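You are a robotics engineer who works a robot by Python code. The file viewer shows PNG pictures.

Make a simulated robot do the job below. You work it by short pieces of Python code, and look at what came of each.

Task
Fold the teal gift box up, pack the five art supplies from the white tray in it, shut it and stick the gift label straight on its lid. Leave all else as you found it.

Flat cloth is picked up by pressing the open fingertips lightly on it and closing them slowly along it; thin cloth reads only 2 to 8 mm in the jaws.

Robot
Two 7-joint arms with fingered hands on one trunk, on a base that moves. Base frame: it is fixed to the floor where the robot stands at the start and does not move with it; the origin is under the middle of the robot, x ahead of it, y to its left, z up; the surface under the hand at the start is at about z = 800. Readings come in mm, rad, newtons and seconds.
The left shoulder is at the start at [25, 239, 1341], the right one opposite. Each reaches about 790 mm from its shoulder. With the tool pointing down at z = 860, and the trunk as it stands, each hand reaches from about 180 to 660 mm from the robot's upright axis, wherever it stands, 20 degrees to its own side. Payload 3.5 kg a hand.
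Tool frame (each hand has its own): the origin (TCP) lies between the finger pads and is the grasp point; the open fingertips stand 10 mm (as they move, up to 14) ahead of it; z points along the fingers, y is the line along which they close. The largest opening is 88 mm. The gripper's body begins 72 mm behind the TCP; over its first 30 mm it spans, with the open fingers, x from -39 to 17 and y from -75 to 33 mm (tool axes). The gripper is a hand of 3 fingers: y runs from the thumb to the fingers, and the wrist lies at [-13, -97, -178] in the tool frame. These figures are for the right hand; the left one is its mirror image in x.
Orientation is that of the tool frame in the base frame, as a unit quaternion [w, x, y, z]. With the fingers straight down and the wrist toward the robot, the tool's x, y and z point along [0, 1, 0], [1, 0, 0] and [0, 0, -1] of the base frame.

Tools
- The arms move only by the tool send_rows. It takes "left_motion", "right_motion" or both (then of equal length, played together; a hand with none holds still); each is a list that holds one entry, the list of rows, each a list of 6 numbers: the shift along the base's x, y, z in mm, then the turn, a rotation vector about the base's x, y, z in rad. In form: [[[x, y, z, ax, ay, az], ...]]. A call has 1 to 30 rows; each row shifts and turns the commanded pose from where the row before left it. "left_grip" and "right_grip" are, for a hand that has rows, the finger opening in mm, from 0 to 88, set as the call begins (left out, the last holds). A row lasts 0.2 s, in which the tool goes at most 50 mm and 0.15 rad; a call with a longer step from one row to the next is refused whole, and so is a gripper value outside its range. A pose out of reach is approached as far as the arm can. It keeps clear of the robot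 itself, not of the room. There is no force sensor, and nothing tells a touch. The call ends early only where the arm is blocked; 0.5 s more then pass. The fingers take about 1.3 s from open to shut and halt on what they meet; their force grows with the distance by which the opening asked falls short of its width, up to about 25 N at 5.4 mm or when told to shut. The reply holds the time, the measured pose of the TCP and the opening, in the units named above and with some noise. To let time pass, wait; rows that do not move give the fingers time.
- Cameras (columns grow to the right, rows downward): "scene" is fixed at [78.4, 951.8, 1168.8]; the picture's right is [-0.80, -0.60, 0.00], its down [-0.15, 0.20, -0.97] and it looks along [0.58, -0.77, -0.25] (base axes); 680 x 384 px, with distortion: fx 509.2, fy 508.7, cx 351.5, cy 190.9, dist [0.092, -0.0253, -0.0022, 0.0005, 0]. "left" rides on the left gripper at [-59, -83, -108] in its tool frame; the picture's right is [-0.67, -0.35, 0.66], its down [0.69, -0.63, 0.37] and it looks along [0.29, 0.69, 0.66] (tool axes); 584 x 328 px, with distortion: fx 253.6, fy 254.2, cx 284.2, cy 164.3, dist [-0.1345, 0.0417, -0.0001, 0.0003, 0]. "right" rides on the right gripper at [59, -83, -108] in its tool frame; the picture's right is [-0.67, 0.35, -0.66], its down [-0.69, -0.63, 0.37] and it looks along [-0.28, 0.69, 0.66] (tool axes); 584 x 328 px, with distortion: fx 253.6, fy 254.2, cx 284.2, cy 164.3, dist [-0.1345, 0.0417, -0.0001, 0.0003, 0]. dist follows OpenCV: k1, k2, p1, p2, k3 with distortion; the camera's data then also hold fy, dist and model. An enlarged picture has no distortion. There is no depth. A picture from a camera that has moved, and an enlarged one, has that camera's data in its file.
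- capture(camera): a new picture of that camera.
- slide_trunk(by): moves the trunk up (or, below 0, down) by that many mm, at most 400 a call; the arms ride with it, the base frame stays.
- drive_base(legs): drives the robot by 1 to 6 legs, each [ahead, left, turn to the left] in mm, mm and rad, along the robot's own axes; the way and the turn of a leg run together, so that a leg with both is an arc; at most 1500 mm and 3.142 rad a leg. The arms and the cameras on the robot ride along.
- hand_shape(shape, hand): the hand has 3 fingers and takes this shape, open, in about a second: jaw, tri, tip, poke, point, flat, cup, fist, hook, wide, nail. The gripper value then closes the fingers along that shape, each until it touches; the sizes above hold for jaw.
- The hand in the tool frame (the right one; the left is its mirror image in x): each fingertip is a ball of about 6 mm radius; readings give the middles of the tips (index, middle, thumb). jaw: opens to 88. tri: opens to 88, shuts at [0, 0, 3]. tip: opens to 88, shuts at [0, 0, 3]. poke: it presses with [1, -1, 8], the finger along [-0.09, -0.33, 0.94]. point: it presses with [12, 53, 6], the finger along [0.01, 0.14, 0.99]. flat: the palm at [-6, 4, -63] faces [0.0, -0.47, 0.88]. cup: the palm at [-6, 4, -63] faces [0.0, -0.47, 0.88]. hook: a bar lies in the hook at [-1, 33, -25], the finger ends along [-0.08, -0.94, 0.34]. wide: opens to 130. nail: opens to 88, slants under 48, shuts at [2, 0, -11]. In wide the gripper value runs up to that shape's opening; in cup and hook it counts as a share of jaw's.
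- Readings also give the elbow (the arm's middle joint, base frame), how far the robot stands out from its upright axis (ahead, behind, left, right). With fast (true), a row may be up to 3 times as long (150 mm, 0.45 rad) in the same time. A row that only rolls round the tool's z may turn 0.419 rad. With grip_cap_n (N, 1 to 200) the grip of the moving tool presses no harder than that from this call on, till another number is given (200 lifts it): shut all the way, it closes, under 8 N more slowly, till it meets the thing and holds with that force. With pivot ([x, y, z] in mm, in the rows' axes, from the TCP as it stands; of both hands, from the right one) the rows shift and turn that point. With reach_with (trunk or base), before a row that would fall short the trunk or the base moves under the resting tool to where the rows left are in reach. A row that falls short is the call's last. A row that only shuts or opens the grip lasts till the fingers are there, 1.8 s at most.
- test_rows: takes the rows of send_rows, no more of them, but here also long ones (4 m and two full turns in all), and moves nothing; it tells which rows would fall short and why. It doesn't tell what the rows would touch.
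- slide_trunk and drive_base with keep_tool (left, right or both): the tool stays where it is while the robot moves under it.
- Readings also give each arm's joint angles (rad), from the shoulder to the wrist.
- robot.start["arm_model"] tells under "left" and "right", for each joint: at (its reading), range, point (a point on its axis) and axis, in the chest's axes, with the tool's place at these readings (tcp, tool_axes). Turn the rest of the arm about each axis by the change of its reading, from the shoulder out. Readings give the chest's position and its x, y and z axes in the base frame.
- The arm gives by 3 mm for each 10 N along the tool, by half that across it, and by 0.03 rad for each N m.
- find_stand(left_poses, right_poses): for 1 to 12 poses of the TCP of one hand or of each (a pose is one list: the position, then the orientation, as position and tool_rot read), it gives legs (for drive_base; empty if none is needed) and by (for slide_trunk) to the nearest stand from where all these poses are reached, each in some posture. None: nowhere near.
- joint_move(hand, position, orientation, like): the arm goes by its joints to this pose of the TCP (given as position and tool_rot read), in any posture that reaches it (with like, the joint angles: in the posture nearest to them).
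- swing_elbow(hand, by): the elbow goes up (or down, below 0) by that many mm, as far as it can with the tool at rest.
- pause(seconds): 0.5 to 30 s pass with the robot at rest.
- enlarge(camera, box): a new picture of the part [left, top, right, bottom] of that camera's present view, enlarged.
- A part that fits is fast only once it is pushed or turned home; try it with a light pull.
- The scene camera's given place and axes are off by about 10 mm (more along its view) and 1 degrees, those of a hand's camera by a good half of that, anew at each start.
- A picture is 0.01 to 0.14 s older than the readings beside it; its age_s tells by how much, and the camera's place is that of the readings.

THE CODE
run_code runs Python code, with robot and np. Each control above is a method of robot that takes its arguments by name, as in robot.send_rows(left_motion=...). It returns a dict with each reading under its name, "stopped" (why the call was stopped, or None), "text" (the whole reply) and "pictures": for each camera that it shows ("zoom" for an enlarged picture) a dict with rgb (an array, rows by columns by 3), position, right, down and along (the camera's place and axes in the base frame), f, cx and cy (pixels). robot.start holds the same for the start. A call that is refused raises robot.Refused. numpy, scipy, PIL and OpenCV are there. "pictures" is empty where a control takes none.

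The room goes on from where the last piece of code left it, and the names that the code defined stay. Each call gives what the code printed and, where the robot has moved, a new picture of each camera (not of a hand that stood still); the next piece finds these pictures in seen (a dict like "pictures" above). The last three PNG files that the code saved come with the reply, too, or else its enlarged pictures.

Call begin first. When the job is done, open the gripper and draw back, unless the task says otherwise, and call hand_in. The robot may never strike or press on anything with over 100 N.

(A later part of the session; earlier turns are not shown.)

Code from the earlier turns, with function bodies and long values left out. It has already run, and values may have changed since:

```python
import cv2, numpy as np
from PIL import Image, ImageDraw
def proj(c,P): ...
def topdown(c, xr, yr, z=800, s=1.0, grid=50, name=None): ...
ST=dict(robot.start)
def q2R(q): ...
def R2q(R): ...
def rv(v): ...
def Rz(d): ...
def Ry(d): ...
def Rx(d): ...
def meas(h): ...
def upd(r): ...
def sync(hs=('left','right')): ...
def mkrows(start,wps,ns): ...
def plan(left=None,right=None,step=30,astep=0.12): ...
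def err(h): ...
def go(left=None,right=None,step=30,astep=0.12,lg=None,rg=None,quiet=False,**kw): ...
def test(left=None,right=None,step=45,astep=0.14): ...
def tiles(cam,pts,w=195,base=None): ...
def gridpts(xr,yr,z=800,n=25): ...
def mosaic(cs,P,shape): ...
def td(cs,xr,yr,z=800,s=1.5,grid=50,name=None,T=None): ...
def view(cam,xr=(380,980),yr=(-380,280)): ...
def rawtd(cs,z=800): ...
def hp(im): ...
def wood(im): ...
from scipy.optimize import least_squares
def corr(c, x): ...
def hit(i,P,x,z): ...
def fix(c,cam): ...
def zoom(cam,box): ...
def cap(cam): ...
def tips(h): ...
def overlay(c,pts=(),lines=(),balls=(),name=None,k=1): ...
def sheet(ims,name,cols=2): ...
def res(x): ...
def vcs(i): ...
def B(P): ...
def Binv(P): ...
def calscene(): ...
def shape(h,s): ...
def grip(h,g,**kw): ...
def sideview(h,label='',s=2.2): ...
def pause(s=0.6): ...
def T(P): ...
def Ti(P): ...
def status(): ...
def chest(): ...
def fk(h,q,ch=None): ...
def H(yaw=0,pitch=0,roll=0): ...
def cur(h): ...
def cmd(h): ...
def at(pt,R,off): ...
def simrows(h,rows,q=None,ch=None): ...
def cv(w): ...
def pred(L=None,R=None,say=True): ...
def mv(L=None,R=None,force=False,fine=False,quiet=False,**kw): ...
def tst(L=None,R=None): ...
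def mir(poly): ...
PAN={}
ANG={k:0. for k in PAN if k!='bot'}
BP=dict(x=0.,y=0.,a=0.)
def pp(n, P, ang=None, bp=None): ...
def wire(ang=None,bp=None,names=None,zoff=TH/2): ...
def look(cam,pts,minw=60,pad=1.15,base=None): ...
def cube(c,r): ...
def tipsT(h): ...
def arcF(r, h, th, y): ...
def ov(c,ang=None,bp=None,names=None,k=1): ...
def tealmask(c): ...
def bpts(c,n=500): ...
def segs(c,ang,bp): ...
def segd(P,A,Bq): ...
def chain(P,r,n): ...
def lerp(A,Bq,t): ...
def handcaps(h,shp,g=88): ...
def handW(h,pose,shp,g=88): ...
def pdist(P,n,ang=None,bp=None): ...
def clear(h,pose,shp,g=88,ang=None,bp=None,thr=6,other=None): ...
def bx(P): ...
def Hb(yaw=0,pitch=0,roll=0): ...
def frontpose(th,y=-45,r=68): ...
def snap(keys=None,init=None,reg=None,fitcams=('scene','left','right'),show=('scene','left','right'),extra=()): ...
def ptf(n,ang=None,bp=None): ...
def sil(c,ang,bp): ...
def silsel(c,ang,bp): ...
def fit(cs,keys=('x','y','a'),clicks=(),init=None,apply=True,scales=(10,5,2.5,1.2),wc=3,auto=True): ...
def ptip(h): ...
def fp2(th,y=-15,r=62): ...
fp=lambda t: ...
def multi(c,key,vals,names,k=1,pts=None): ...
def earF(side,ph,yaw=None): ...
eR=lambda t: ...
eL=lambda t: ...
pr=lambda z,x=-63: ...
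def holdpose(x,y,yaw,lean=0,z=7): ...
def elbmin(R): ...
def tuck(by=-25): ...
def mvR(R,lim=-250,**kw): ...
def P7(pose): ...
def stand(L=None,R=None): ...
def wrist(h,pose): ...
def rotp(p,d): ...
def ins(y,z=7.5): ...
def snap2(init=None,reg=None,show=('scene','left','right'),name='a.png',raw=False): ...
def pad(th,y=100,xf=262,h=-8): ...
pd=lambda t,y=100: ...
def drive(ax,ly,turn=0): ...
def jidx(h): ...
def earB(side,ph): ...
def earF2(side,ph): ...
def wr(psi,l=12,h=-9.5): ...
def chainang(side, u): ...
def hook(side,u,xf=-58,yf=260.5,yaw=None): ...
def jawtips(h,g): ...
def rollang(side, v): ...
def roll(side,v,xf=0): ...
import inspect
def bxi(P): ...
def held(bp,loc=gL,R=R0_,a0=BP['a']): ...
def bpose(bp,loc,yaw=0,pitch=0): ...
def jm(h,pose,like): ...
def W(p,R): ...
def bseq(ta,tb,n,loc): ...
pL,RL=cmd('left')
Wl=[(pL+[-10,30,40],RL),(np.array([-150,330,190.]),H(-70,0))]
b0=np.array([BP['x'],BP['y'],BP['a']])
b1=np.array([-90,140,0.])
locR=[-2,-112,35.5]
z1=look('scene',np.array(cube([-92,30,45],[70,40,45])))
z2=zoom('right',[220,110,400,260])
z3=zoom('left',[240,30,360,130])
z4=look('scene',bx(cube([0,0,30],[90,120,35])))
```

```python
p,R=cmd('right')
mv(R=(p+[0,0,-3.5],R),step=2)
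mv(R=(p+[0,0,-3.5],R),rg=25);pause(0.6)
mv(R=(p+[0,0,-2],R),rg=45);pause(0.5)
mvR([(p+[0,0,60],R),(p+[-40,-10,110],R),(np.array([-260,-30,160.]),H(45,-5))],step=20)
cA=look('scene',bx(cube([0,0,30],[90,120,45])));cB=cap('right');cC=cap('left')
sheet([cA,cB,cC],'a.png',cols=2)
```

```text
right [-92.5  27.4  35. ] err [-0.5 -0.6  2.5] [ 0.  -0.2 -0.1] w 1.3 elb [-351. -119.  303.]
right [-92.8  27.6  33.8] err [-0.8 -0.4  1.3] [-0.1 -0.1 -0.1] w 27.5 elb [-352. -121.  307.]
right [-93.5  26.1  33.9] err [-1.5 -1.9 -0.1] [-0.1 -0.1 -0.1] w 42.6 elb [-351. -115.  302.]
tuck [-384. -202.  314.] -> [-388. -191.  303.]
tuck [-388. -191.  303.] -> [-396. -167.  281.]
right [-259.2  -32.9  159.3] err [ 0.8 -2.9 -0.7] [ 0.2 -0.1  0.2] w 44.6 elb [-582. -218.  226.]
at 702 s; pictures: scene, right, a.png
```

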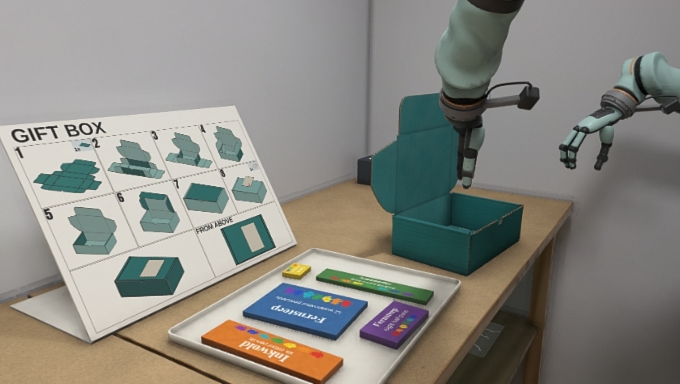

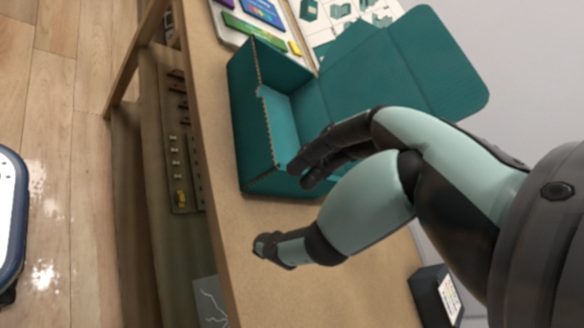

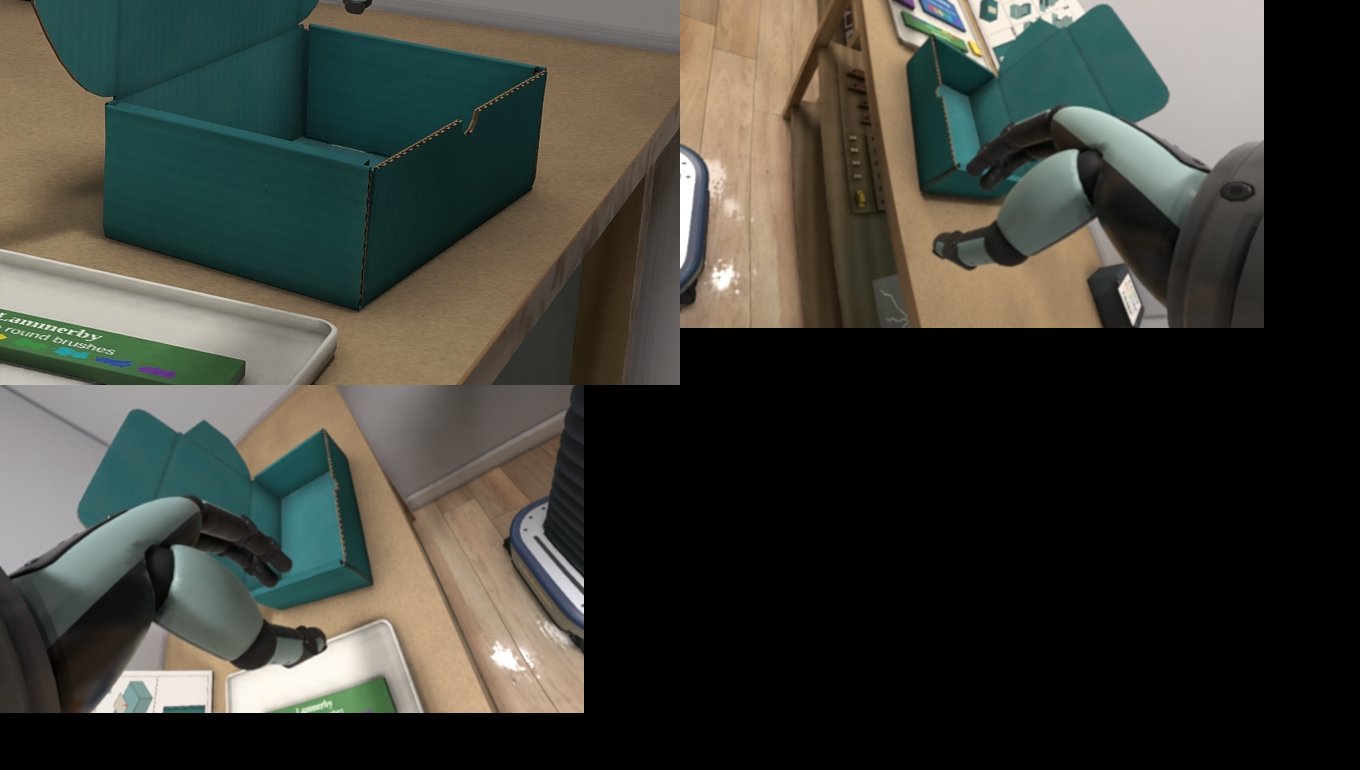

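```python
ANG.update(F=88,B=88,lid=2)
cl=[(cA,'bot',(77.5,116.8,-1),(104,235)),(cA,'bot',(-77.5,116.8,-1),(359,309)),(cA,'bot',(-77.5,-116.8,-1),(532,188)),(cA,'F',(-151,-113,0),(546,70)),(cA,'F',(-151,113,0),(373,170)),
(cC,'bot',(-77.5,116.8,-1),(372,199)),(cC,'F',(-151,-113,0),(324,45)),(cC,'bot',(77.5,116.8,-1),(281,223)),(cB,'F',(-151,113,0),(252,36)),(cB,'bot',(-77.5,116.8,-1),(227,66)),(cB,'bot',(-77.5,-116.8,-1),(241,192))]
fit([],('x','y','a','F'),clicks=cl)
sheet([ov(cA),ov(cB),ov(cC)],'a.png',cols=2)
```

```text
fit {'x': -74.0, 'y': 134.7, 'a': -7.0, 'F': 87.2} median 1.29
at 702 s; pictures: a.png
```

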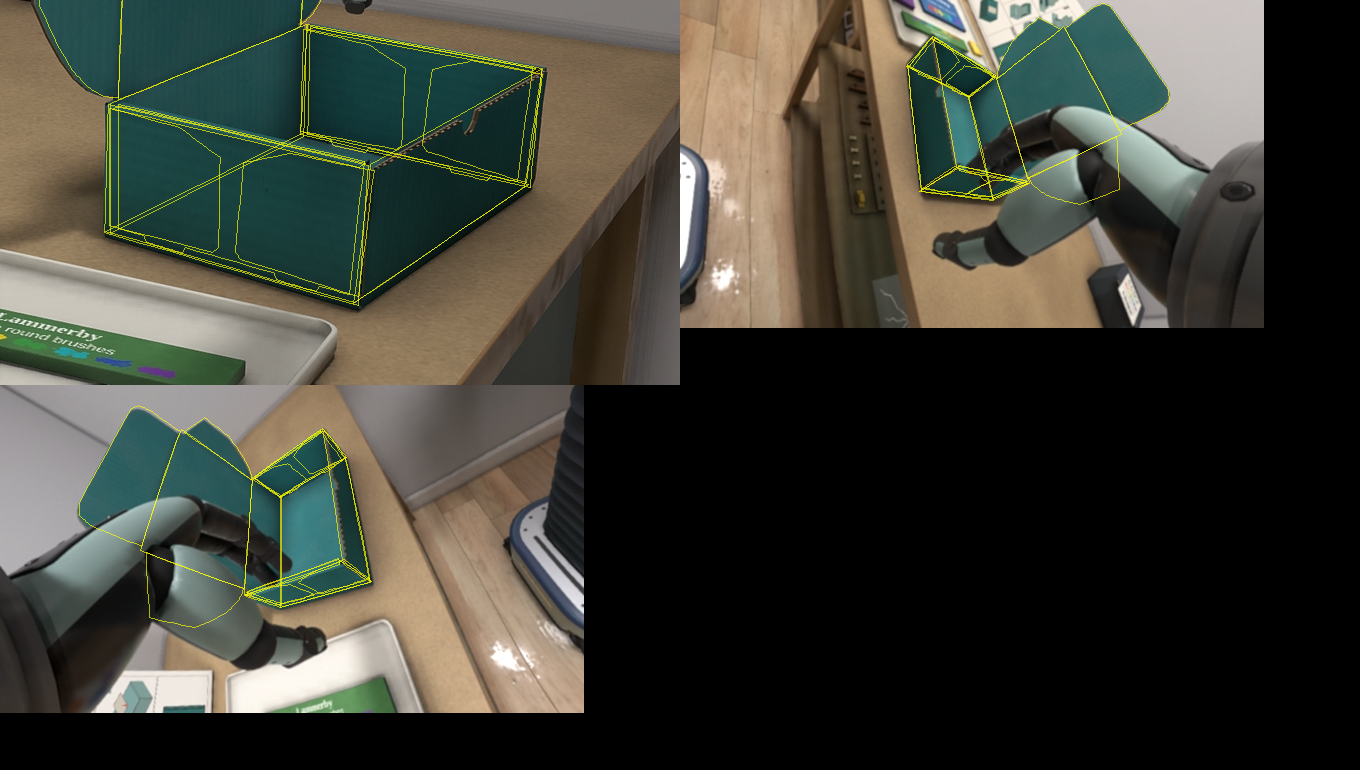

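```python
mvR([(np.array([-330,-70,150.]),H(30,-5))])
mv(L=(np.array([-280,400,230.]),H(-55,0)))
drive(70,170,0);status()
jm('left',(np.array([-190,560,230.]),H(-40,0)),[0.5,0.6,-0.5,2.1,1.2,-1.5,0.6])
```

```text
right [-329.4  -71.5  148.4] err [ 0.6 -1.5 -1.6] [-0.  -0.1 -0.1] w 44.6 elb [-687. -204.  227.]
pred left elbow end [-433.  646.  627.] min y 568.0 min z 590.0 q [ 2.04  1.4  -2.57  2.33  0.5  -0.15  1.13] short 5.0 FLAG
Traceback (most recent call last):
  File "code150", line 2, in <module>
    mv(L=(np.array([-280,400,230.]),H(-55,0)))
    ~~^^^^^^^^^^^^^^^^^^^^^^^^^^^^^^^^^^^^^^^^
  File "code22", line 33, in mv
    if not pred(L,R,False) and not force: raise RuntimeError('guard')
                                          ^^^^^^^^^^^^^^^^^^^^^^^^^^^
RuntimeError: guard
at 703 s; pictures: scene, right
```

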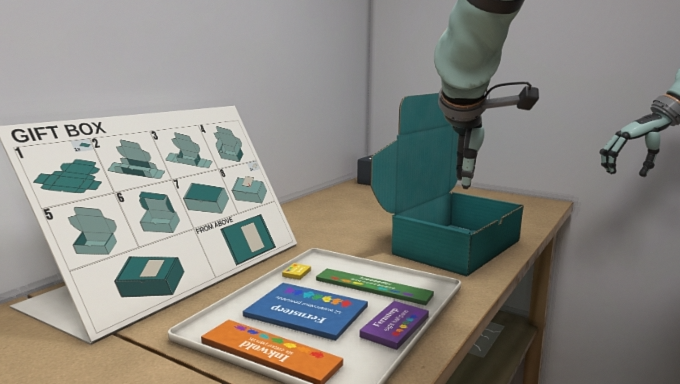

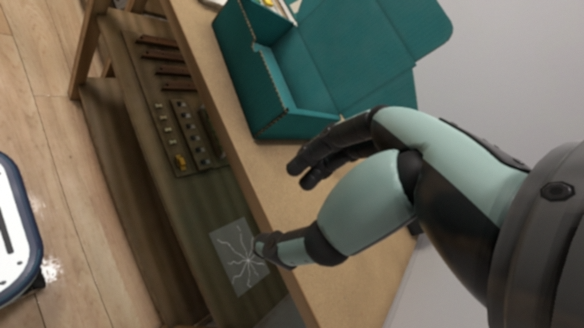

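```python
drive(0,170,0);status()
jm('left',(np.array([-200,530,220.]),H(-45,0)),[0.5,0.6,-0.5,2.1,1.2,-1.5,0.6])
drive(70,0,0);status()
cL=cap('left');cS=look('scene',cube([0,510,5],[160,200,10]))
sheet([cL,cS],'a.png',cols=2)
```

```text
left tcpT [-150.4  501.9  188.6] elbowT [-326.  723.  580.] q [1.784, 0.934, -2.292, 1.709, -0.115, 0.288, 1.569] jaw 38.1
right tcpT [-330.3   96.8  148.5] elbowT [-686.  -35.  227.] q [-0.346, 0.496, 0.026, 2.433, 1.133, -1.503, 0.218] jaw 44.6
baseT [-622.  346.] out [502.0, 264.0, 453.0, 449.0] rightmost -103 chest [-638.  347.  481.] [-357.0, 98.0]
None
left tcpT [-200.4  529.9  220.1] elbowT [-458.  800.  315.] q [0.459, 0.88, -0.426, 2.103, 1.464, -1.517, 0.518] jaw 38.2
right tcpT [-329.6   96.   149.2] elbowT [-685.  -34.  227.] q [-0.344, 0.496, 0.026, 2.431, 1.134, -1.504, 0.218] jaw 44.6
baseT [-622.  346.] out [468.0, 264.0, 530.0, 450.0] rightmost -104 chest [-639.  345.  481.] [-357.0, 98.0]
left tcpT [-126.8  530.1  217.9] elbowT [-389.  797.  314.] q [0.461, 0.878, -0.428, 2.098, 1.464, -1.517, 0.517] jaw 38.2
right tcpT [-257.2   96.2  147.3] elbowT [-619.  -37.  228.] q [-0.344, 0.496, 0.026, 2.429, 1.134, -1.504, 0.22] jaw 44.6
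baseT [-549.  346.] out [473.0, 259.0, 530.0, 450.0] rightmost -104 chest [-564.  346.  481.] [-356.0, 98.0]
at 709 s; pictures: scene, right, left, a.png
```

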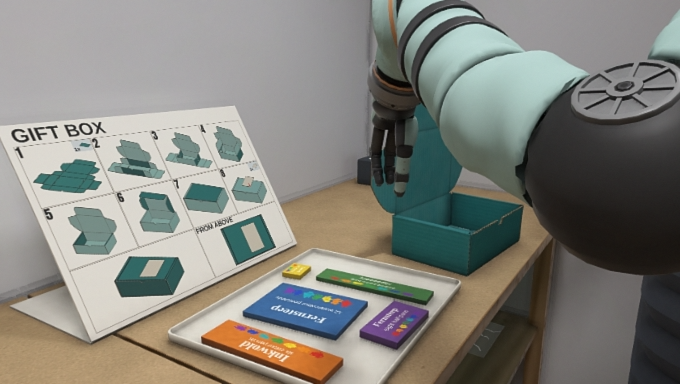

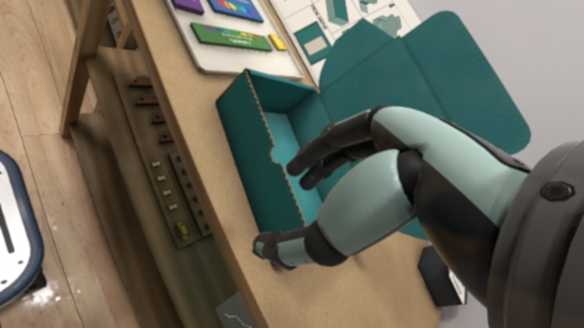

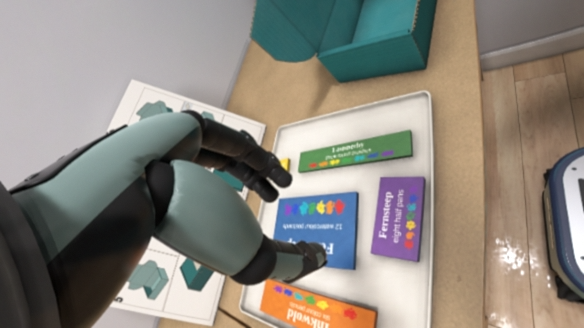

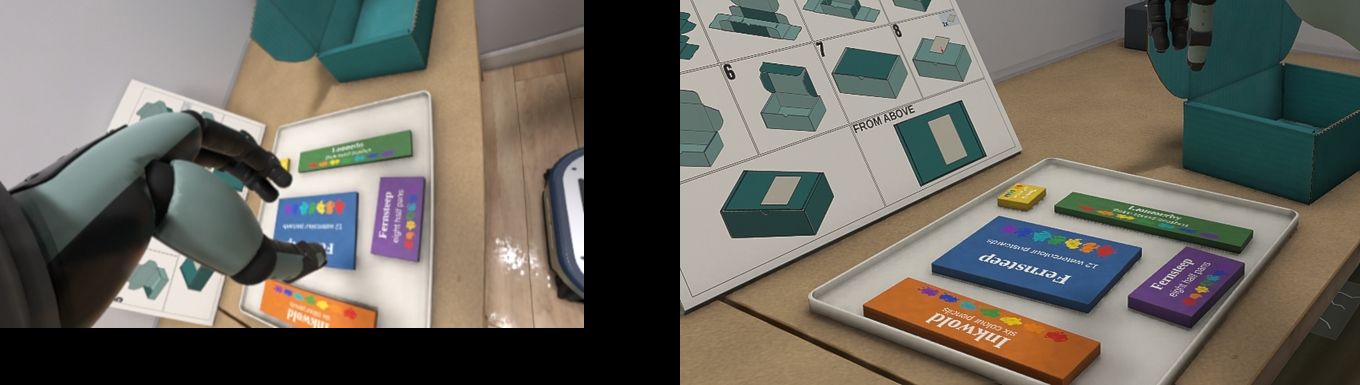

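```python
IT={'brush':[-28,394,0,195,40,12],'cards':[17,520,0,150,108,10],'pans':[-115,488,90,105,58,14],'pencil':[-12,628,0,185,57,10],'eraser':[113,423,90,40,35,12]}
def icorn(it,z0=2.5):
    x,y,a,L,Wd,h=it[:6]
    return np.array([[x,y,0]+Rz(a)@[sx*L/2,sy*Wd/2,z0+z] for z in (0,h) for sx,sy in((1,1),(-1,1),(-1,-1),(1,-1))])
IV={k:[] for k in IT}
def iviews(cam,names=None):
    base=cap(cam)
    for k in names or IT:
        it=list(IT[k]);it[3]+=30;it[4]+=30;IV[k].append(look(cam,icorn(it),base=base))
iviews('scene')
pred(L=(np.array([-10,520,200.]),H(-45,10)))
mv(L=(np.array([-10,520,200.]),H(-45,10)),lg=0);pause(1);iviews('left');cL=cap('left')
mv(L=(np.array([-150,600,170.]),H(-10,10)));pause(0.5);iviews('left');cL2=cap('left')
sheet([cL,cL2],'a.png',cols=2)
sheet([IV[k][0] for k in IT],'b.png',cols=2)
```

```text
pred left elbow end [-288.  724.  339.] min y 724.0 min z 317.0 q [ 0.83  0.66 -0.58  1.48  1.52 -1.62  0.34] short 0.0 
left [-13.3 519.5 200.6] err [-3.3 -0.5  0.6] [-0.2 -0.1 -0.1] w 0.0 elb [-291.  722.  337.]
left [-155.7  600.9  172.2] err [-5.7  0.9  2.2] [ 0.1 -0.4 -0. ] w 0.0 elb [-423.  824.  326.]
at 715 s; pictures: scene, right, left, a.png, b.png
```

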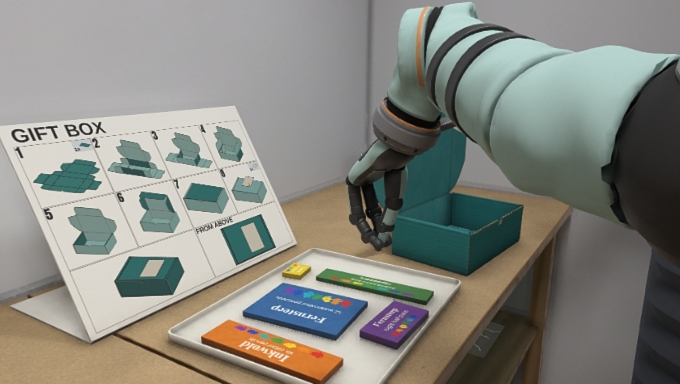

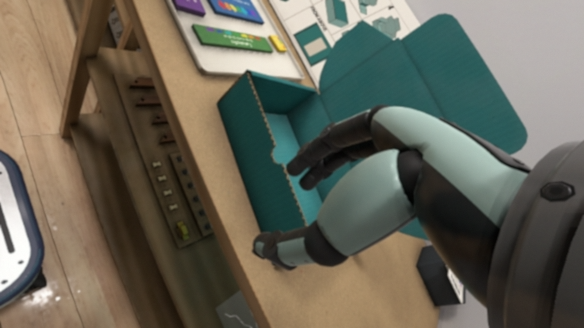

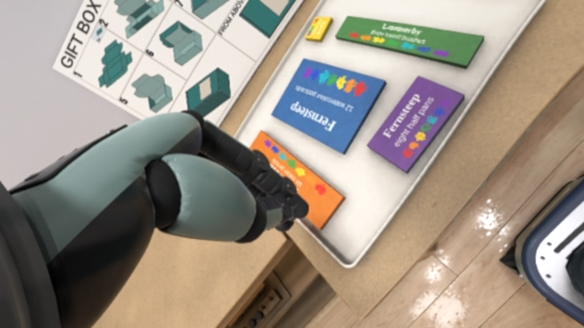

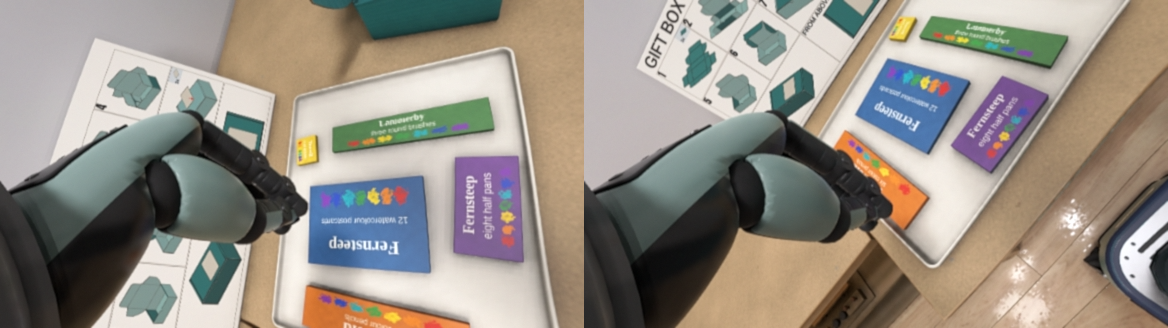

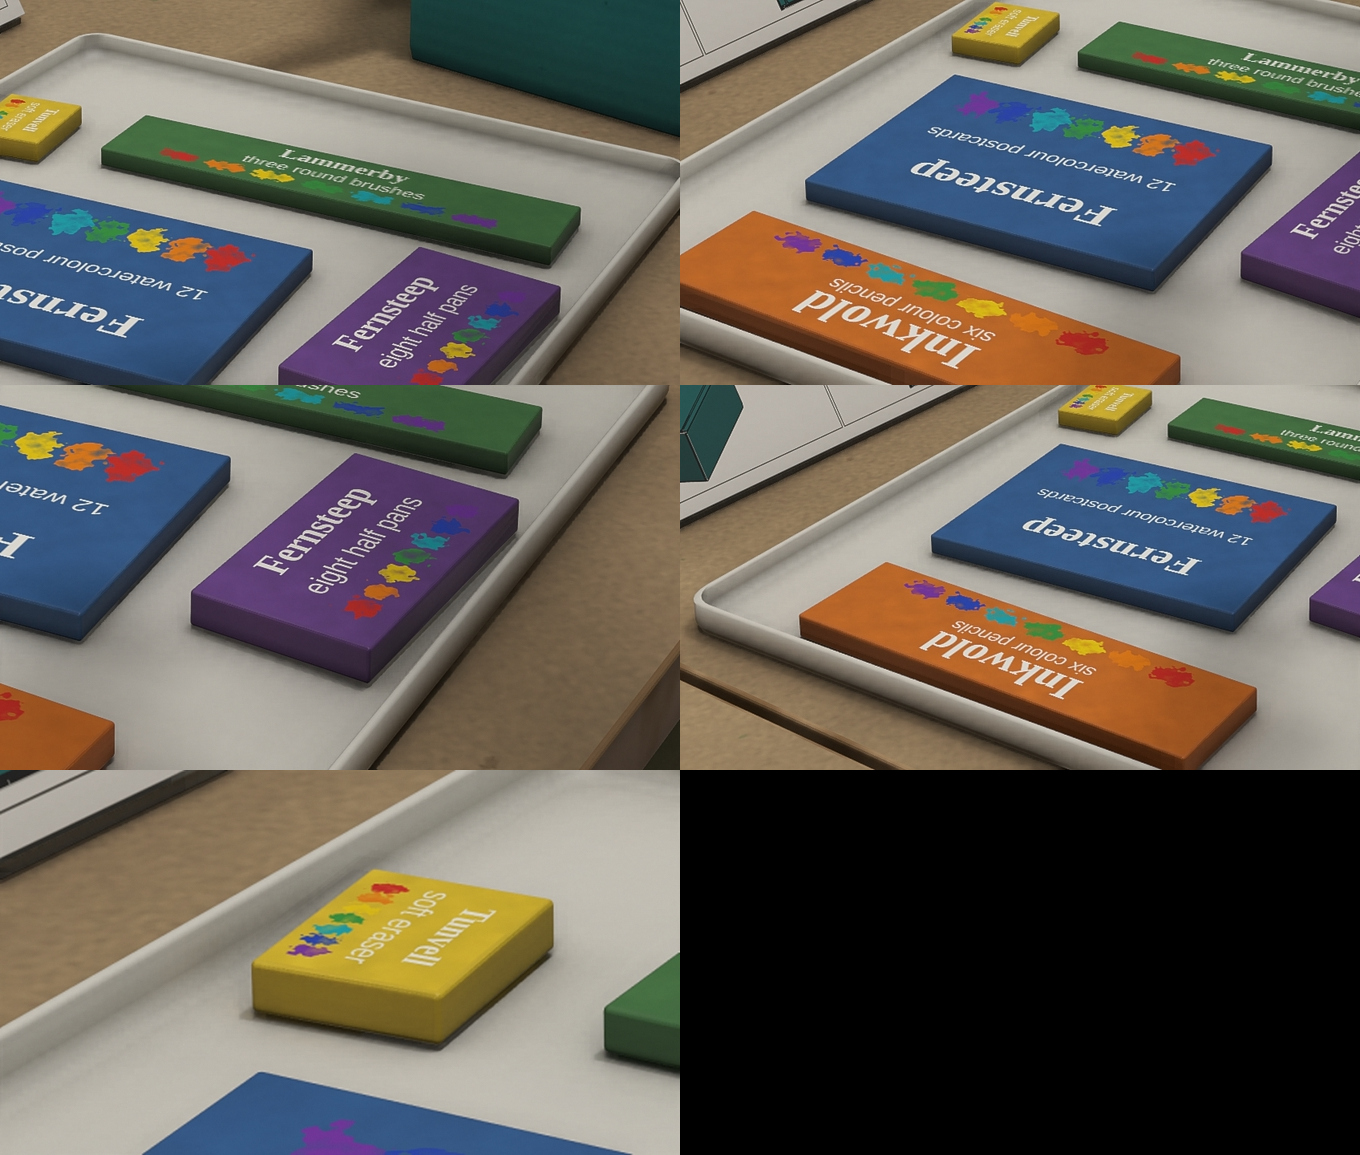

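```python
import cv2
from scipy import ndimage as ndi
from scipy.spatial import ConvexHull
def icont(c,it,z0=2.5):
    hsv=cv2.cvtColor(cv2.GaussianBlur(c['rgb'],(3,3),0),cv2.COLOR_RGB2HSV).astype(float)
    mk=(hsv[...,1]>95)&(hsv[...,2]>25)
    mk=ndi.binary_opening(ndi.binary_fill_holes(mk),iterations=2);lab,n=ndi.label(mk)
    uv=proj(c,T(np.array([[it[0],it[1],z0+it[5]]])))[0];Hh,Ww=mk.shape
    u,v=int(np.clip(uv[0],0,Ww-1)),int(np.clip(uv[1],0,Hh-1))
    if lab[v,u]==0: return np.zeros((0,2))
    ct=max(cv2.findContours((lab==lab[v,u]).astype(np.uint8),cv2.RETR_EXTERNAL,cv2.CHAIN_APPROX_NONE)[0],key=len)[:,0].astype(float)
    ct=ct[(ct[:,0]>3)&(ct[:,0]<Ww-4)&(ct[:,1]>3)&(ct[:,1]<Hh-4)]
    return ct[::max(1,len(ct)//150)]
def hulld(c,it,P,z0):
    uv=proj(c,T(icorn(it,z0)));eq=ConvexHull(uv).equations
    return ((P@eq[:,:2].T+eq[:,2]).max(1)+0.5)*np.linalg.norm(T([it[0],it[1],0])-c['position'])/c['f']
def ifit(k,views,z0=2.5,free=(0,1,2,3,4,5),it0=None):
    it=np.array(it0 or IT[k],float);ps=[icont(c,it,z0) for c in views];free=list(free)
    def fn(x):
        j=it.copy();j[free]=x-100
        return np.concatenate([hulld(c,j,P,z0) for c,P in zip(views,ps) if len(P)])
    x=it[free]+100
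    for sc in (8,3,1): s_=least_squares(fn,x,loss='cauchy',f_scale=sc);x=s_.x
    it[free]=x-100;print(k,it.round(1),'med',np.median(abs(s_.fun)).round(2),[len(P) for P in ps]);return it.tolist()
def ilines(it,z0=2.5):
    C=T(icorn(it,z0));return [C[[0,1,2,3,0]],C[[4,5,6,7,4]]]+[C[[i,i+4]] for i in range(4)]
for k in IT:
    a_=ifit(k,IV[k]);ifit(k,IV[k][1:],it0=a_);ifit(k,IV[k][:1],it0=a_);IT[k]=a_
sheet([overlay(IV[k][i],lines=ilines(IT[k])) for k in ('cards','pencil','eraser') for i in (0,1)],'a.png',cols=2)
```

```text
Traceback (most recent call last):
  File "code153", line 28, in <module>
    a_=ifit(k,IV[k]);ifit(k,IV[k][1:],it0=a_);ifit(k,IV[k][:1],it0=a_);IT[k]=a_
  File "code153", line 23, in ifit
    for sc in (8,3,1): s_=least_squares(fn,x,loss='cauchy',f_scale=sc);x=s_.x
                          ~~~~~~~~~~~~~^^^^^^^^^^^^^^^^^^^^^^^^^^^^^^^
  File "code153", line 21, in fn
    return np.concatenate([hulld(c,j,P,z0) for c,P in zip(views,ps) if len(P)])
                           ~~~~~^^^^^^^^^^
  File "code153", line 15, in hulld
    uv=proj(c,T(icorn(it,z0)));eq=ConvexHull(uv).equations
                                  ~~~~~~~~~~^^^^
ValueError: Points cannot contain NaN
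at 715 s; pictures: none, as the robot has not moved
```

```python
def hulld(c,it,P,z0):
    Q=T(icorn(it,z0))-c['position'];d=np.maximum(Q@c['along'],20)
    uv=proj(c,T(icorn(it,z0)))
    if not np.isfinite(uv).all(): uv=np.c_[c['cx']+c['f']*(Q@c['right'])/d,c['cy']+c['f']*(Q@c['down'])/d]
    eq=ConvexHull(uv).equations
    return ((P@eq[:,:2].T+eq[:,2]).max(1)+0.5)*np.linalg.norm(T([it[0],it[1],0])-c['position'])/c['f']
ims=[]
for k in IT:
    for c in IV[k][1:]:
        I=overlay(c,lines=ilines(IT[k]));D=ImageDraw.Draw(I)
        for u,v in icont(c,IT[k]): D.ellipse([u-1,v-1,u+1,v+1],fill='red')
        ims.append(I)
sheet(ims[:6],'a.png',cols=2);sheet(ims[6:],'b.png',cols=2)
```

```text
at 715 s; pictures: a.png, b.png
```

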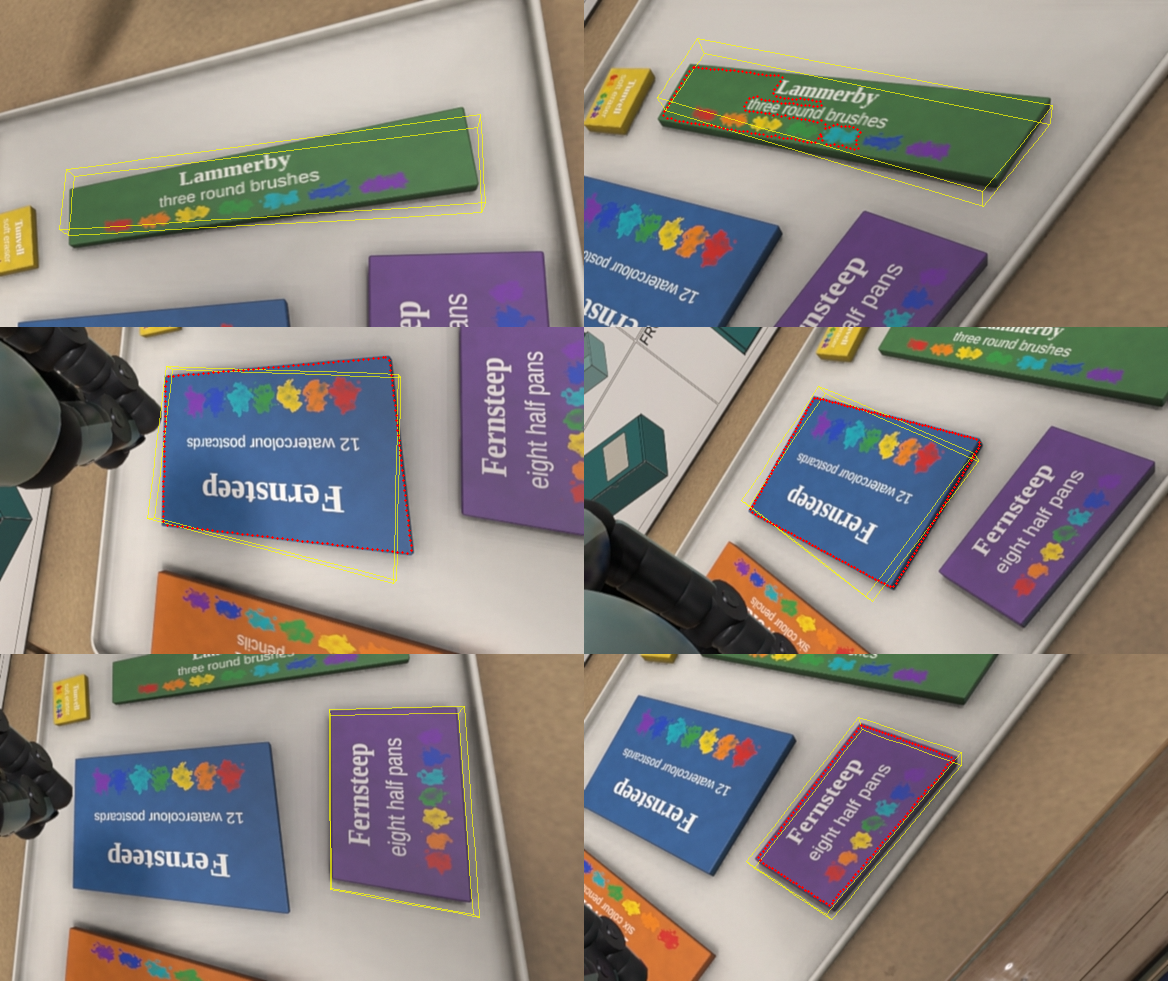

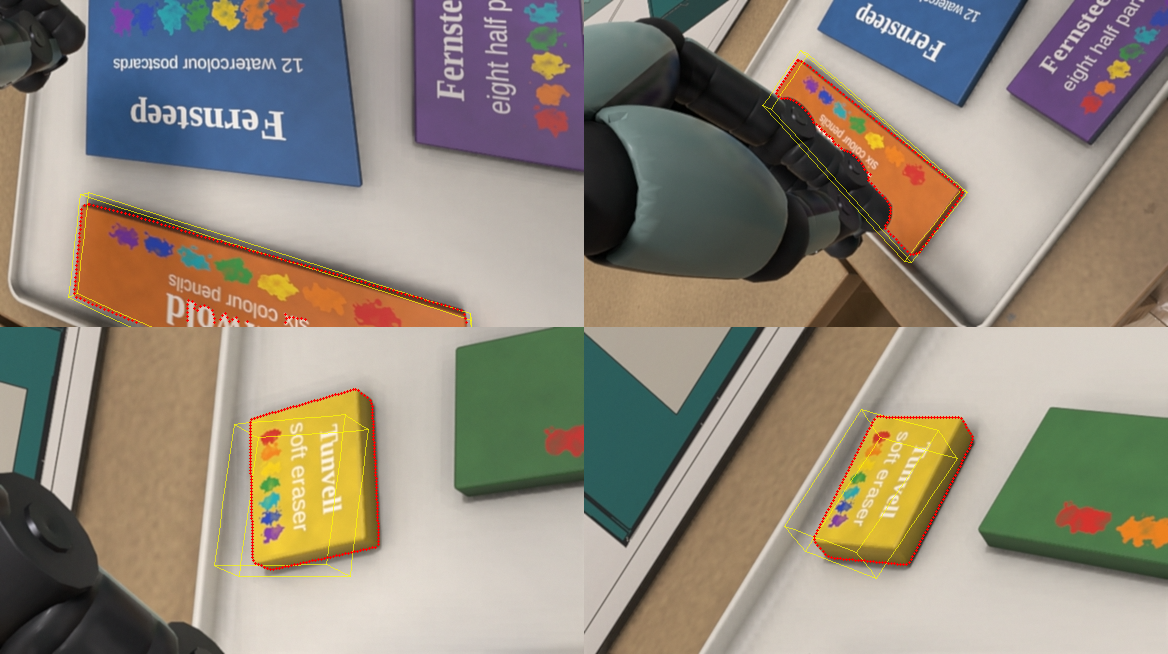

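```python
def icont(c,it,z0=2.5,thr=62):
    hsv=cv2.cvtColor(cv2.GaussianBlur(c['rgb'],(3,3),0),cv2.COLOR_RGB2HSV).astype(float)
    mk=(hsv[...,1]>thr)&(hsv[...,2]>25)
    mk=ndi.binary_opening(ndi.binary_fill_holes(mk),iterations=2);lab,n=ndi.label(mk)
    uv=proj(c,T(np.array([[it[0],it[1],z0+it[5]]])))[0];Hh,Ww=mk.shape
    u,v=int(np.clip(uv[0],0,Ww-1)),int(np.clip(uv[1],0,Hh-1))
    if lab[v,u]==0: return np.zeros((0,2))
    ct=max(cv2.findContours((lab==lab[v,u]).astype(np.uint8),cv2.RETR_EXTERNAL,cv2.CHAIN_APPROX_NONE)[0],key=len)[:,0].astype(float)
    ct=ct[(ct[:,0]>3)&(ct[:,0]<Ww-4)&(ct[:,1]>3)&(ct[:,1]<Hh-4)]
    return ct[::max(1,len(ct)//150)]
for k in IT:
    a_=ifit(k,IV[k]);ifit(k,IV[k][1:],it0=a_,free=(0,1,2,3,4));ifit(k,IV[k][:1],it0=a_);IT[k]=a_
sheet([overlay(IV[k][i],lines=ilines(IT[k])) for k in ('cards','pencil','brush') for i in (0,1)],'a.png',cols=2)
```

```text
brush [-28.8 395.6   5.6 186.8  33.8  10.1] med 0.88 [166, 155, 167]
brush [-28.7 396.1   5.6 187.   34.3  10.1] med 0.79 [155, 167]
brush [-26.1 390.4   5.5 188.5  37.9   6.8] med 0.11 [166]
cards [ 13.1 516.    6.8 145.  103.   10.7] med 0.49 [162, 163, 190]
cards [ 13.1 516.6   6.9 145.1 102.5  10.7] med 0.55 [163, 190]
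cards [ 14.8 512.3   6.6 147.3 103.7   8.8] med 0.1 [162]
pans [-114.3  485.    90.1   98.4   53.5   12.1] med 0.78 [181, 154, 152]
pans [-113.7  485.4   90.1   98.1   54.8   12.1] med 0.97 [154, 152]
pans [-107.6  474.5   90.5  113.3   56.6    2.5] med 0.13 [181]
pencil [-13.2 624.9   2.  181.3  45.9  11.9] med 0.52 [152, 165, 156]
pencil [-12.8 618.2   1.9 181.4  32.6  11.9] med 0.9 [165, 156]
pencil [-12.5 623.7   2.2 182.6  47.9  10.4] med 0.25 [152]
eraser [106.7 418.3 100.1  40.9  32.3  10.9] med 0.43 [176, 179, 152]
eraser [106.8 418.8 100.4  41.2  32.4  10.9] med 0.48 [179, 152]
eraser [108.  415.  100.5  41.4  33.7   9.5] med 0.1 [176]
at 715 s; pictures: a.png
```

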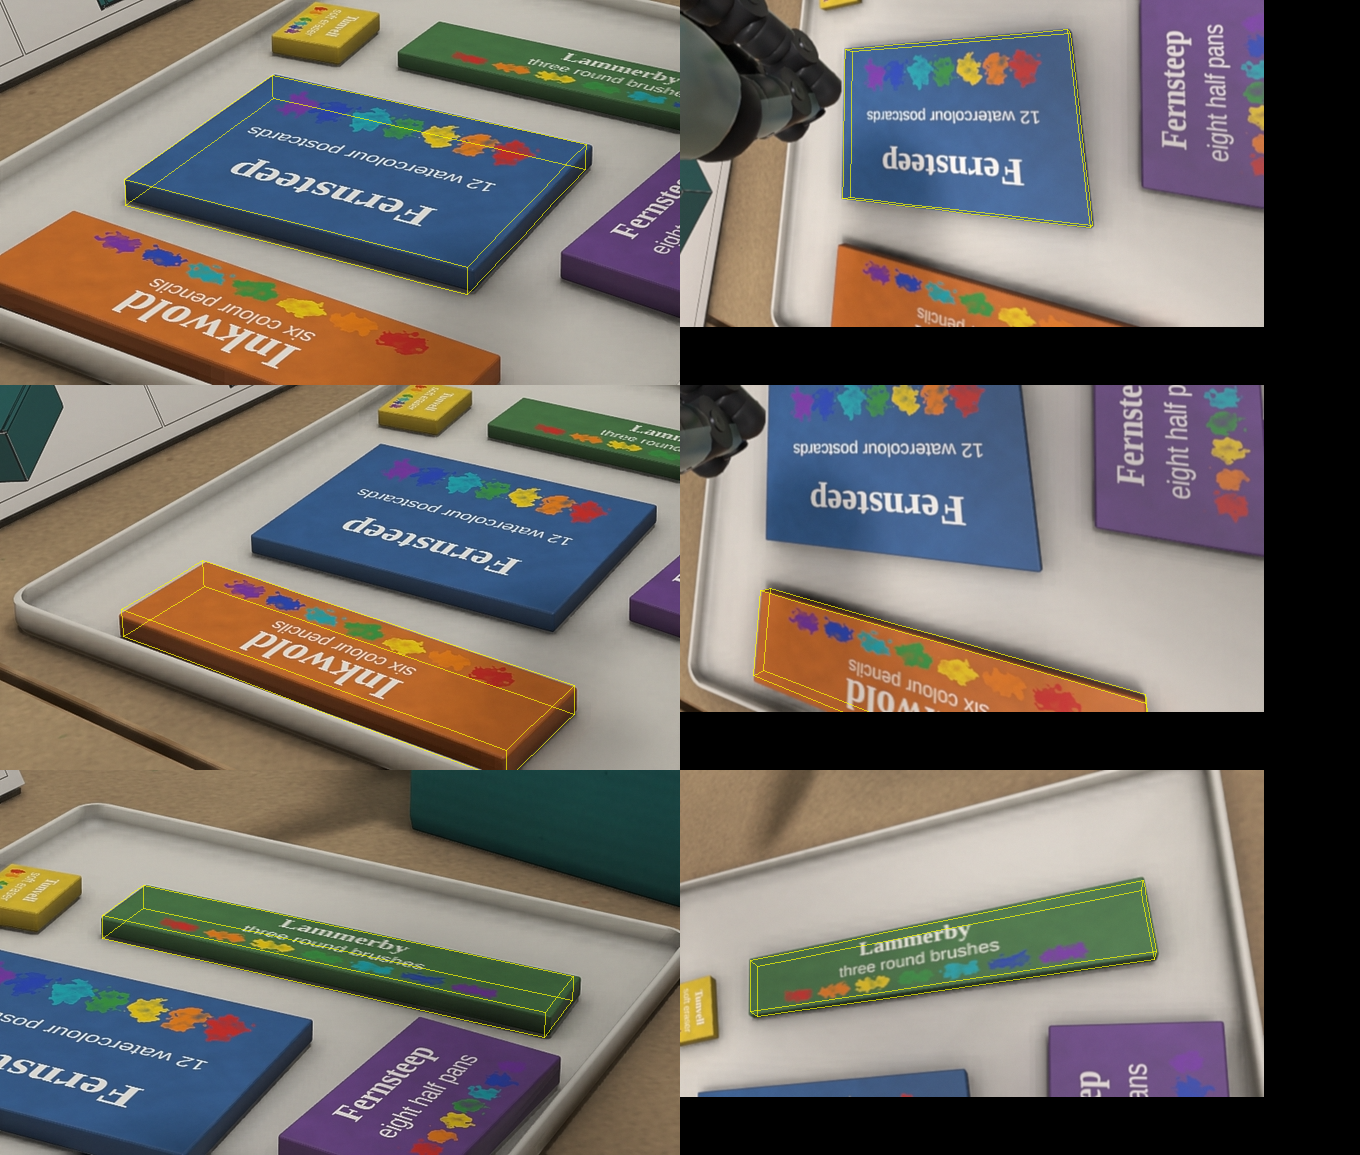

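```python
for z0 in (1,3,5,7):
    print('z0',z0)
    for k in ('brush','cards','eraser','pencil'): ifit(k,IV[k],z0=z0)
mv(L=(np.array([-60,640,170.]),H(-20,15)));pause(0.5);cL3=cap('left');iviews('left',['pencil','pans'])
I1=td(cL3,(-200,180),(290,720),z=14,s=1.6,T=T);I2=td(cL,(-200,180),(290,720),z=14,s=1.6,T=T)
sheet([I1,I2],'a.png',cols=2)
```

```text
z0 1
brush [-28.7 395.5   5.6 186.7  33.4  11.7] med 0.82 [166, 155, 167]
cards [ 13.4 516.1   6.9 144.5 103.1  12.2] med 0.63 [162, 163, 190]
eraser [107.5 418.1 100.2  40.9  31.4  12.1] med 0.45 [176, 179, 152]
pencil [-12.9 624.1   2.  180.5  43.6  13.7] med 0.53 [152, 165, 156]
z0 3
brush [-28.8 395.7   5.6 186.8  34.    9.6] med 0.86 [166, 155, 167]
cards [ 13.  516.    6.8 145.1 102.9  10.3] med 0.48 [162, 163, 190]
eraser [106.5 418.4 100.1  41.   32.6  10.4] med 0.48 [176, 179, 152]
pencil [-13.3 625.1   2.  181.6  46.6  11.4] med 0.52 [152, 165, 156]
z0 5
brush [-29.2 396.4   5.5 186.8  35.7   7.6] med 0.76 [166, 155, 167]
cards [ 12.7 516.1   6.8 145.9 103.3   8.2] med 0.55 [162, 163, 190]
eraser [105.4 419.  100.8  41.7  33.8   8.7] med 0.58 [176, 179, 152]
pencil [-13.7 626.1   2.  182.5  49.5   9.1] med 0.48 [152, 165, 156]
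z0 7
brush [-29.9 397.4   5.6 187.   37.3   5.8] med 0.68 [166, 155, 167]
cards [ 12.1 516.7   6.7 147.1 104.7   6.1] med 0.74 [162, 163, 190]
eraser [103.3 421.  101.1  41.8  34.2   8. ] med 0.69 [176, 179, 152]
pencil [-13.9 626.5   1.8 183.8  51.7   6.6] med 0.49 [152, 165, 156]
left [-64.2 639.1 172.3] err [-4.2 -0.9  2.3] [ 0.1 -0.1 -0.1] w 0.0 elb [-358.  799.  341.]
at 717 s; pictures: scene, left, a.png
```

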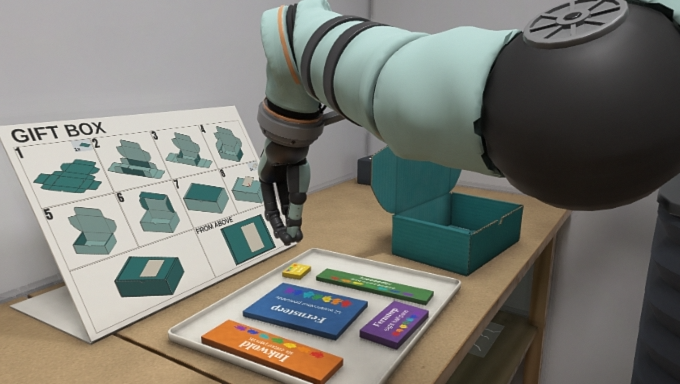

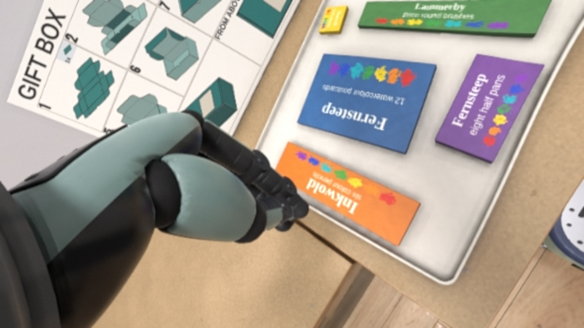

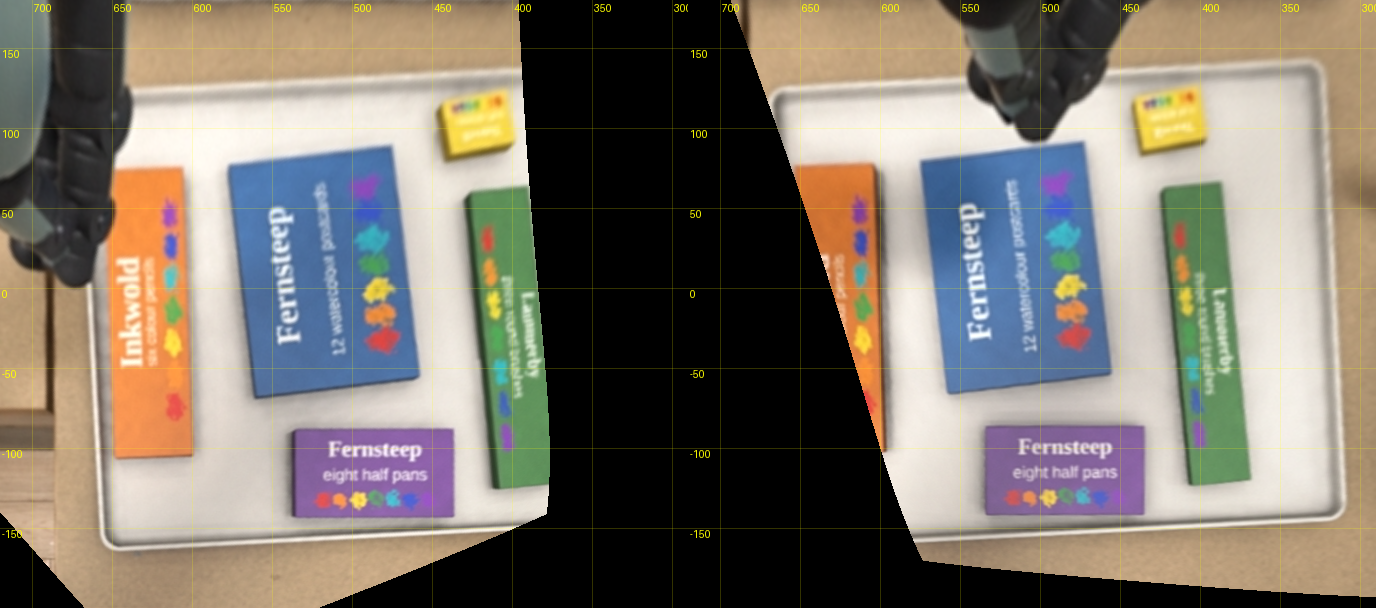

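```python
for k in IT: IT[k]=ifit(k,IV[k],z0=3.5)
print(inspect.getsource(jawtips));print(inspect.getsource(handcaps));print([(g,jawtips('left',g).round(1).tolist()) for g in (88,60,45,35)])
def gpose(k,z=12.5,dy=0,dx=0,pitch=0):
    x,y,a=IT[k][:3];yaw=a-90 if k in('brush','cards','pencil') else a-180
    return (np.array([x,y,z])+Rz(yaw)@[dx,dy,0],H(yaw,pitch))
for k in IT:
    print(k,gpose(k)[0].round());stand(L=[gpose(k)])
stand(L=[gpose('cards'),gpose('brush'),gpose('pans'),gpose('pencil')])
stand(L=[(bx([0,0,15]),Hb(0)),(bx([0,0,130]),Hb(0))])
```

```text
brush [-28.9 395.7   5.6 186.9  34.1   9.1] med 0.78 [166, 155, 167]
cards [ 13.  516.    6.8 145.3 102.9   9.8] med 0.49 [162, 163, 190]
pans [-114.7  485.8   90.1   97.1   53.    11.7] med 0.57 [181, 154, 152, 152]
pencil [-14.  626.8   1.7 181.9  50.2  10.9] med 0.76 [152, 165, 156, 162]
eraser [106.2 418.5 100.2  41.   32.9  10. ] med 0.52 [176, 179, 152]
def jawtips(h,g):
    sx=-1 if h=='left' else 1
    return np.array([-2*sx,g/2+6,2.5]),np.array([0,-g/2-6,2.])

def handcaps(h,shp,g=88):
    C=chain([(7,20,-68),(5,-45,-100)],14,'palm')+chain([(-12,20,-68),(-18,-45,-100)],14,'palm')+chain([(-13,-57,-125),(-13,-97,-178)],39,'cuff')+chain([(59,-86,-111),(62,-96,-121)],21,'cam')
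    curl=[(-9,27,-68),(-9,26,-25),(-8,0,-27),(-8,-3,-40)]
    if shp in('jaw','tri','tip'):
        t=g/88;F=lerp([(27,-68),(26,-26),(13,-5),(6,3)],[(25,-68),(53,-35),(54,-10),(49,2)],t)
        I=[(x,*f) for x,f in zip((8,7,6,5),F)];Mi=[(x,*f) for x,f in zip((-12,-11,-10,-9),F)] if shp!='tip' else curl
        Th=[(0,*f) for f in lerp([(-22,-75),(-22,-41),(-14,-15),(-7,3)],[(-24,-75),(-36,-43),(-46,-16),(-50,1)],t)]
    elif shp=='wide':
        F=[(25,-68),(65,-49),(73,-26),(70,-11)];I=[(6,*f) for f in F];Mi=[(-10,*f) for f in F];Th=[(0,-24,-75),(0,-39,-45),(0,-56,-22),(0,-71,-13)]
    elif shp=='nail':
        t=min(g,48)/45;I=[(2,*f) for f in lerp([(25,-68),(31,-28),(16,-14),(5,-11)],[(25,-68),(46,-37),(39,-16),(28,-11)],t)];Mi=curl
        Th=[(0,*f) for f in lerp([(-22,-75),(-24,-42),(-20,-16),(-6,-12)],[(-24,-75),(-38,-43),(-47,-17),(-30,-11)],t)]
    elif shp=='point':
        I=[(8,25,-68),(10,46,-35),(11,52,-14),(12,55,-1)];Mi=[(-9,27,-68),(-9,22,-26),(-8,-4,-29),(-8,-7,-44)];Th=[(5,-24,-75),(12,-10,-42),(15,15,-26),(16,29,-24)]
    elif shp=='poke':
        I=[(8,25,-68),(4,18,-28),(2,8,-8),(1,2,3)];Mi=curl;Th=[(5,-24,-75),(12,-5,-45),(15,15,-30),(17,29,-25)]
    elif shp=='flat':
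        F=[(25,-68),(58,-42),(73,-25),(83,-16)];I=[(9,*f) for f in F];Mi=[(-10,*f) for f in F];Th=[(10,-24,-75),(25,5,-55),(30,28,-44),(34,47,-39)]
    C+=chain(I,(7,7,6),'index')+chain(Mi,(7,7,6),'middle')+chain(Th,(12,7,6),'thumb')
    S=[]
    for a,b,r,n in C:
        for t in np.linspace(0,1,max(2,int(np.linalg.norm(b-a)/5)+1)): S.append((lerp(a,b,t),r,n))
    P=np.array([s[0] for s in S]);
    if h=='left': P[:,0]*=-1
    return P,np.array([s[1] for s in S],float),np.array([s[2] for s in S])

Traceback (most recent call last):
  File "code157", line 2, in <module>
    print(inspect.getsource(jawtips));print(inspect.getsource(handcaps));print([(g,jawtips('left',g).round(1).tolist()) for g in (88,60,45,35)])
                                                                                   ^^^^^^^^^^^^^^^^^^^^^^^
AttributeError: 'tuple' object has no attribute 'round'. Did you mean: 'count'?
at 717 s; pictures: none, as the robot has not moved
```

```python
def gpose(k,z=12.5,dy=0,dx=0,pitch=0):
    x,y,a=IT[k][:3];yaw=a-90 if k in('brush','cards','pencil') else a-180
    return (np.array([x,y,z])+Rz(yaw)@[dx,dy,0],H(yaw,pitch))
for k in IT:
    print(k,gpose(k)[0].round());stand(L=[gpose(k)])
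stand(L=[gpose('cards'),gpose('brush'),gpose('pans'),gpose('pencil')])
stand(L=[(bx([0,0,15]),Hb(0)),(bx([0,0,130]),Hb(0))])
status()
```

```text
brush [-29. 396.  12.]
legs: [] | by: -200.0
cards [ 13. 516.  12.]
legs: [] | by: -300.0
pans [-115.  486.   12.]
legs: [] | by: -100.0
pencil [-14. 627.  12.]
legs: [] | by: -300.0
eraser [106. 418.  12.]
legs: [[75.0, 0.0, 0.0]] | by: -300.0
legs: [] | by: -300.0
legs: [[75.0, -75.0, 0.0]] | by: -100.0
left tcpT [-63.8 639.  171.8] elbowT [-358.  799.  341.] q [0.595, 0.909, -0.504, 1.665, 1.461, -1.611, 0.691] jaw 0.0
right tcpT [-260.2   96.2  148.2] elbowT [-615.  -36.  228.] q [-0.344, 0.496, 0.024, 2.429, 1.133, -1.503, 0.218] jaw 44.6
baseT [-550.  346.] out [542.0, 259.0, 529.0, 450.0] rightmost -104 chest [-568.  346.  482.] [-356.0, 98.0]
at 717 s; pictures: scene
```

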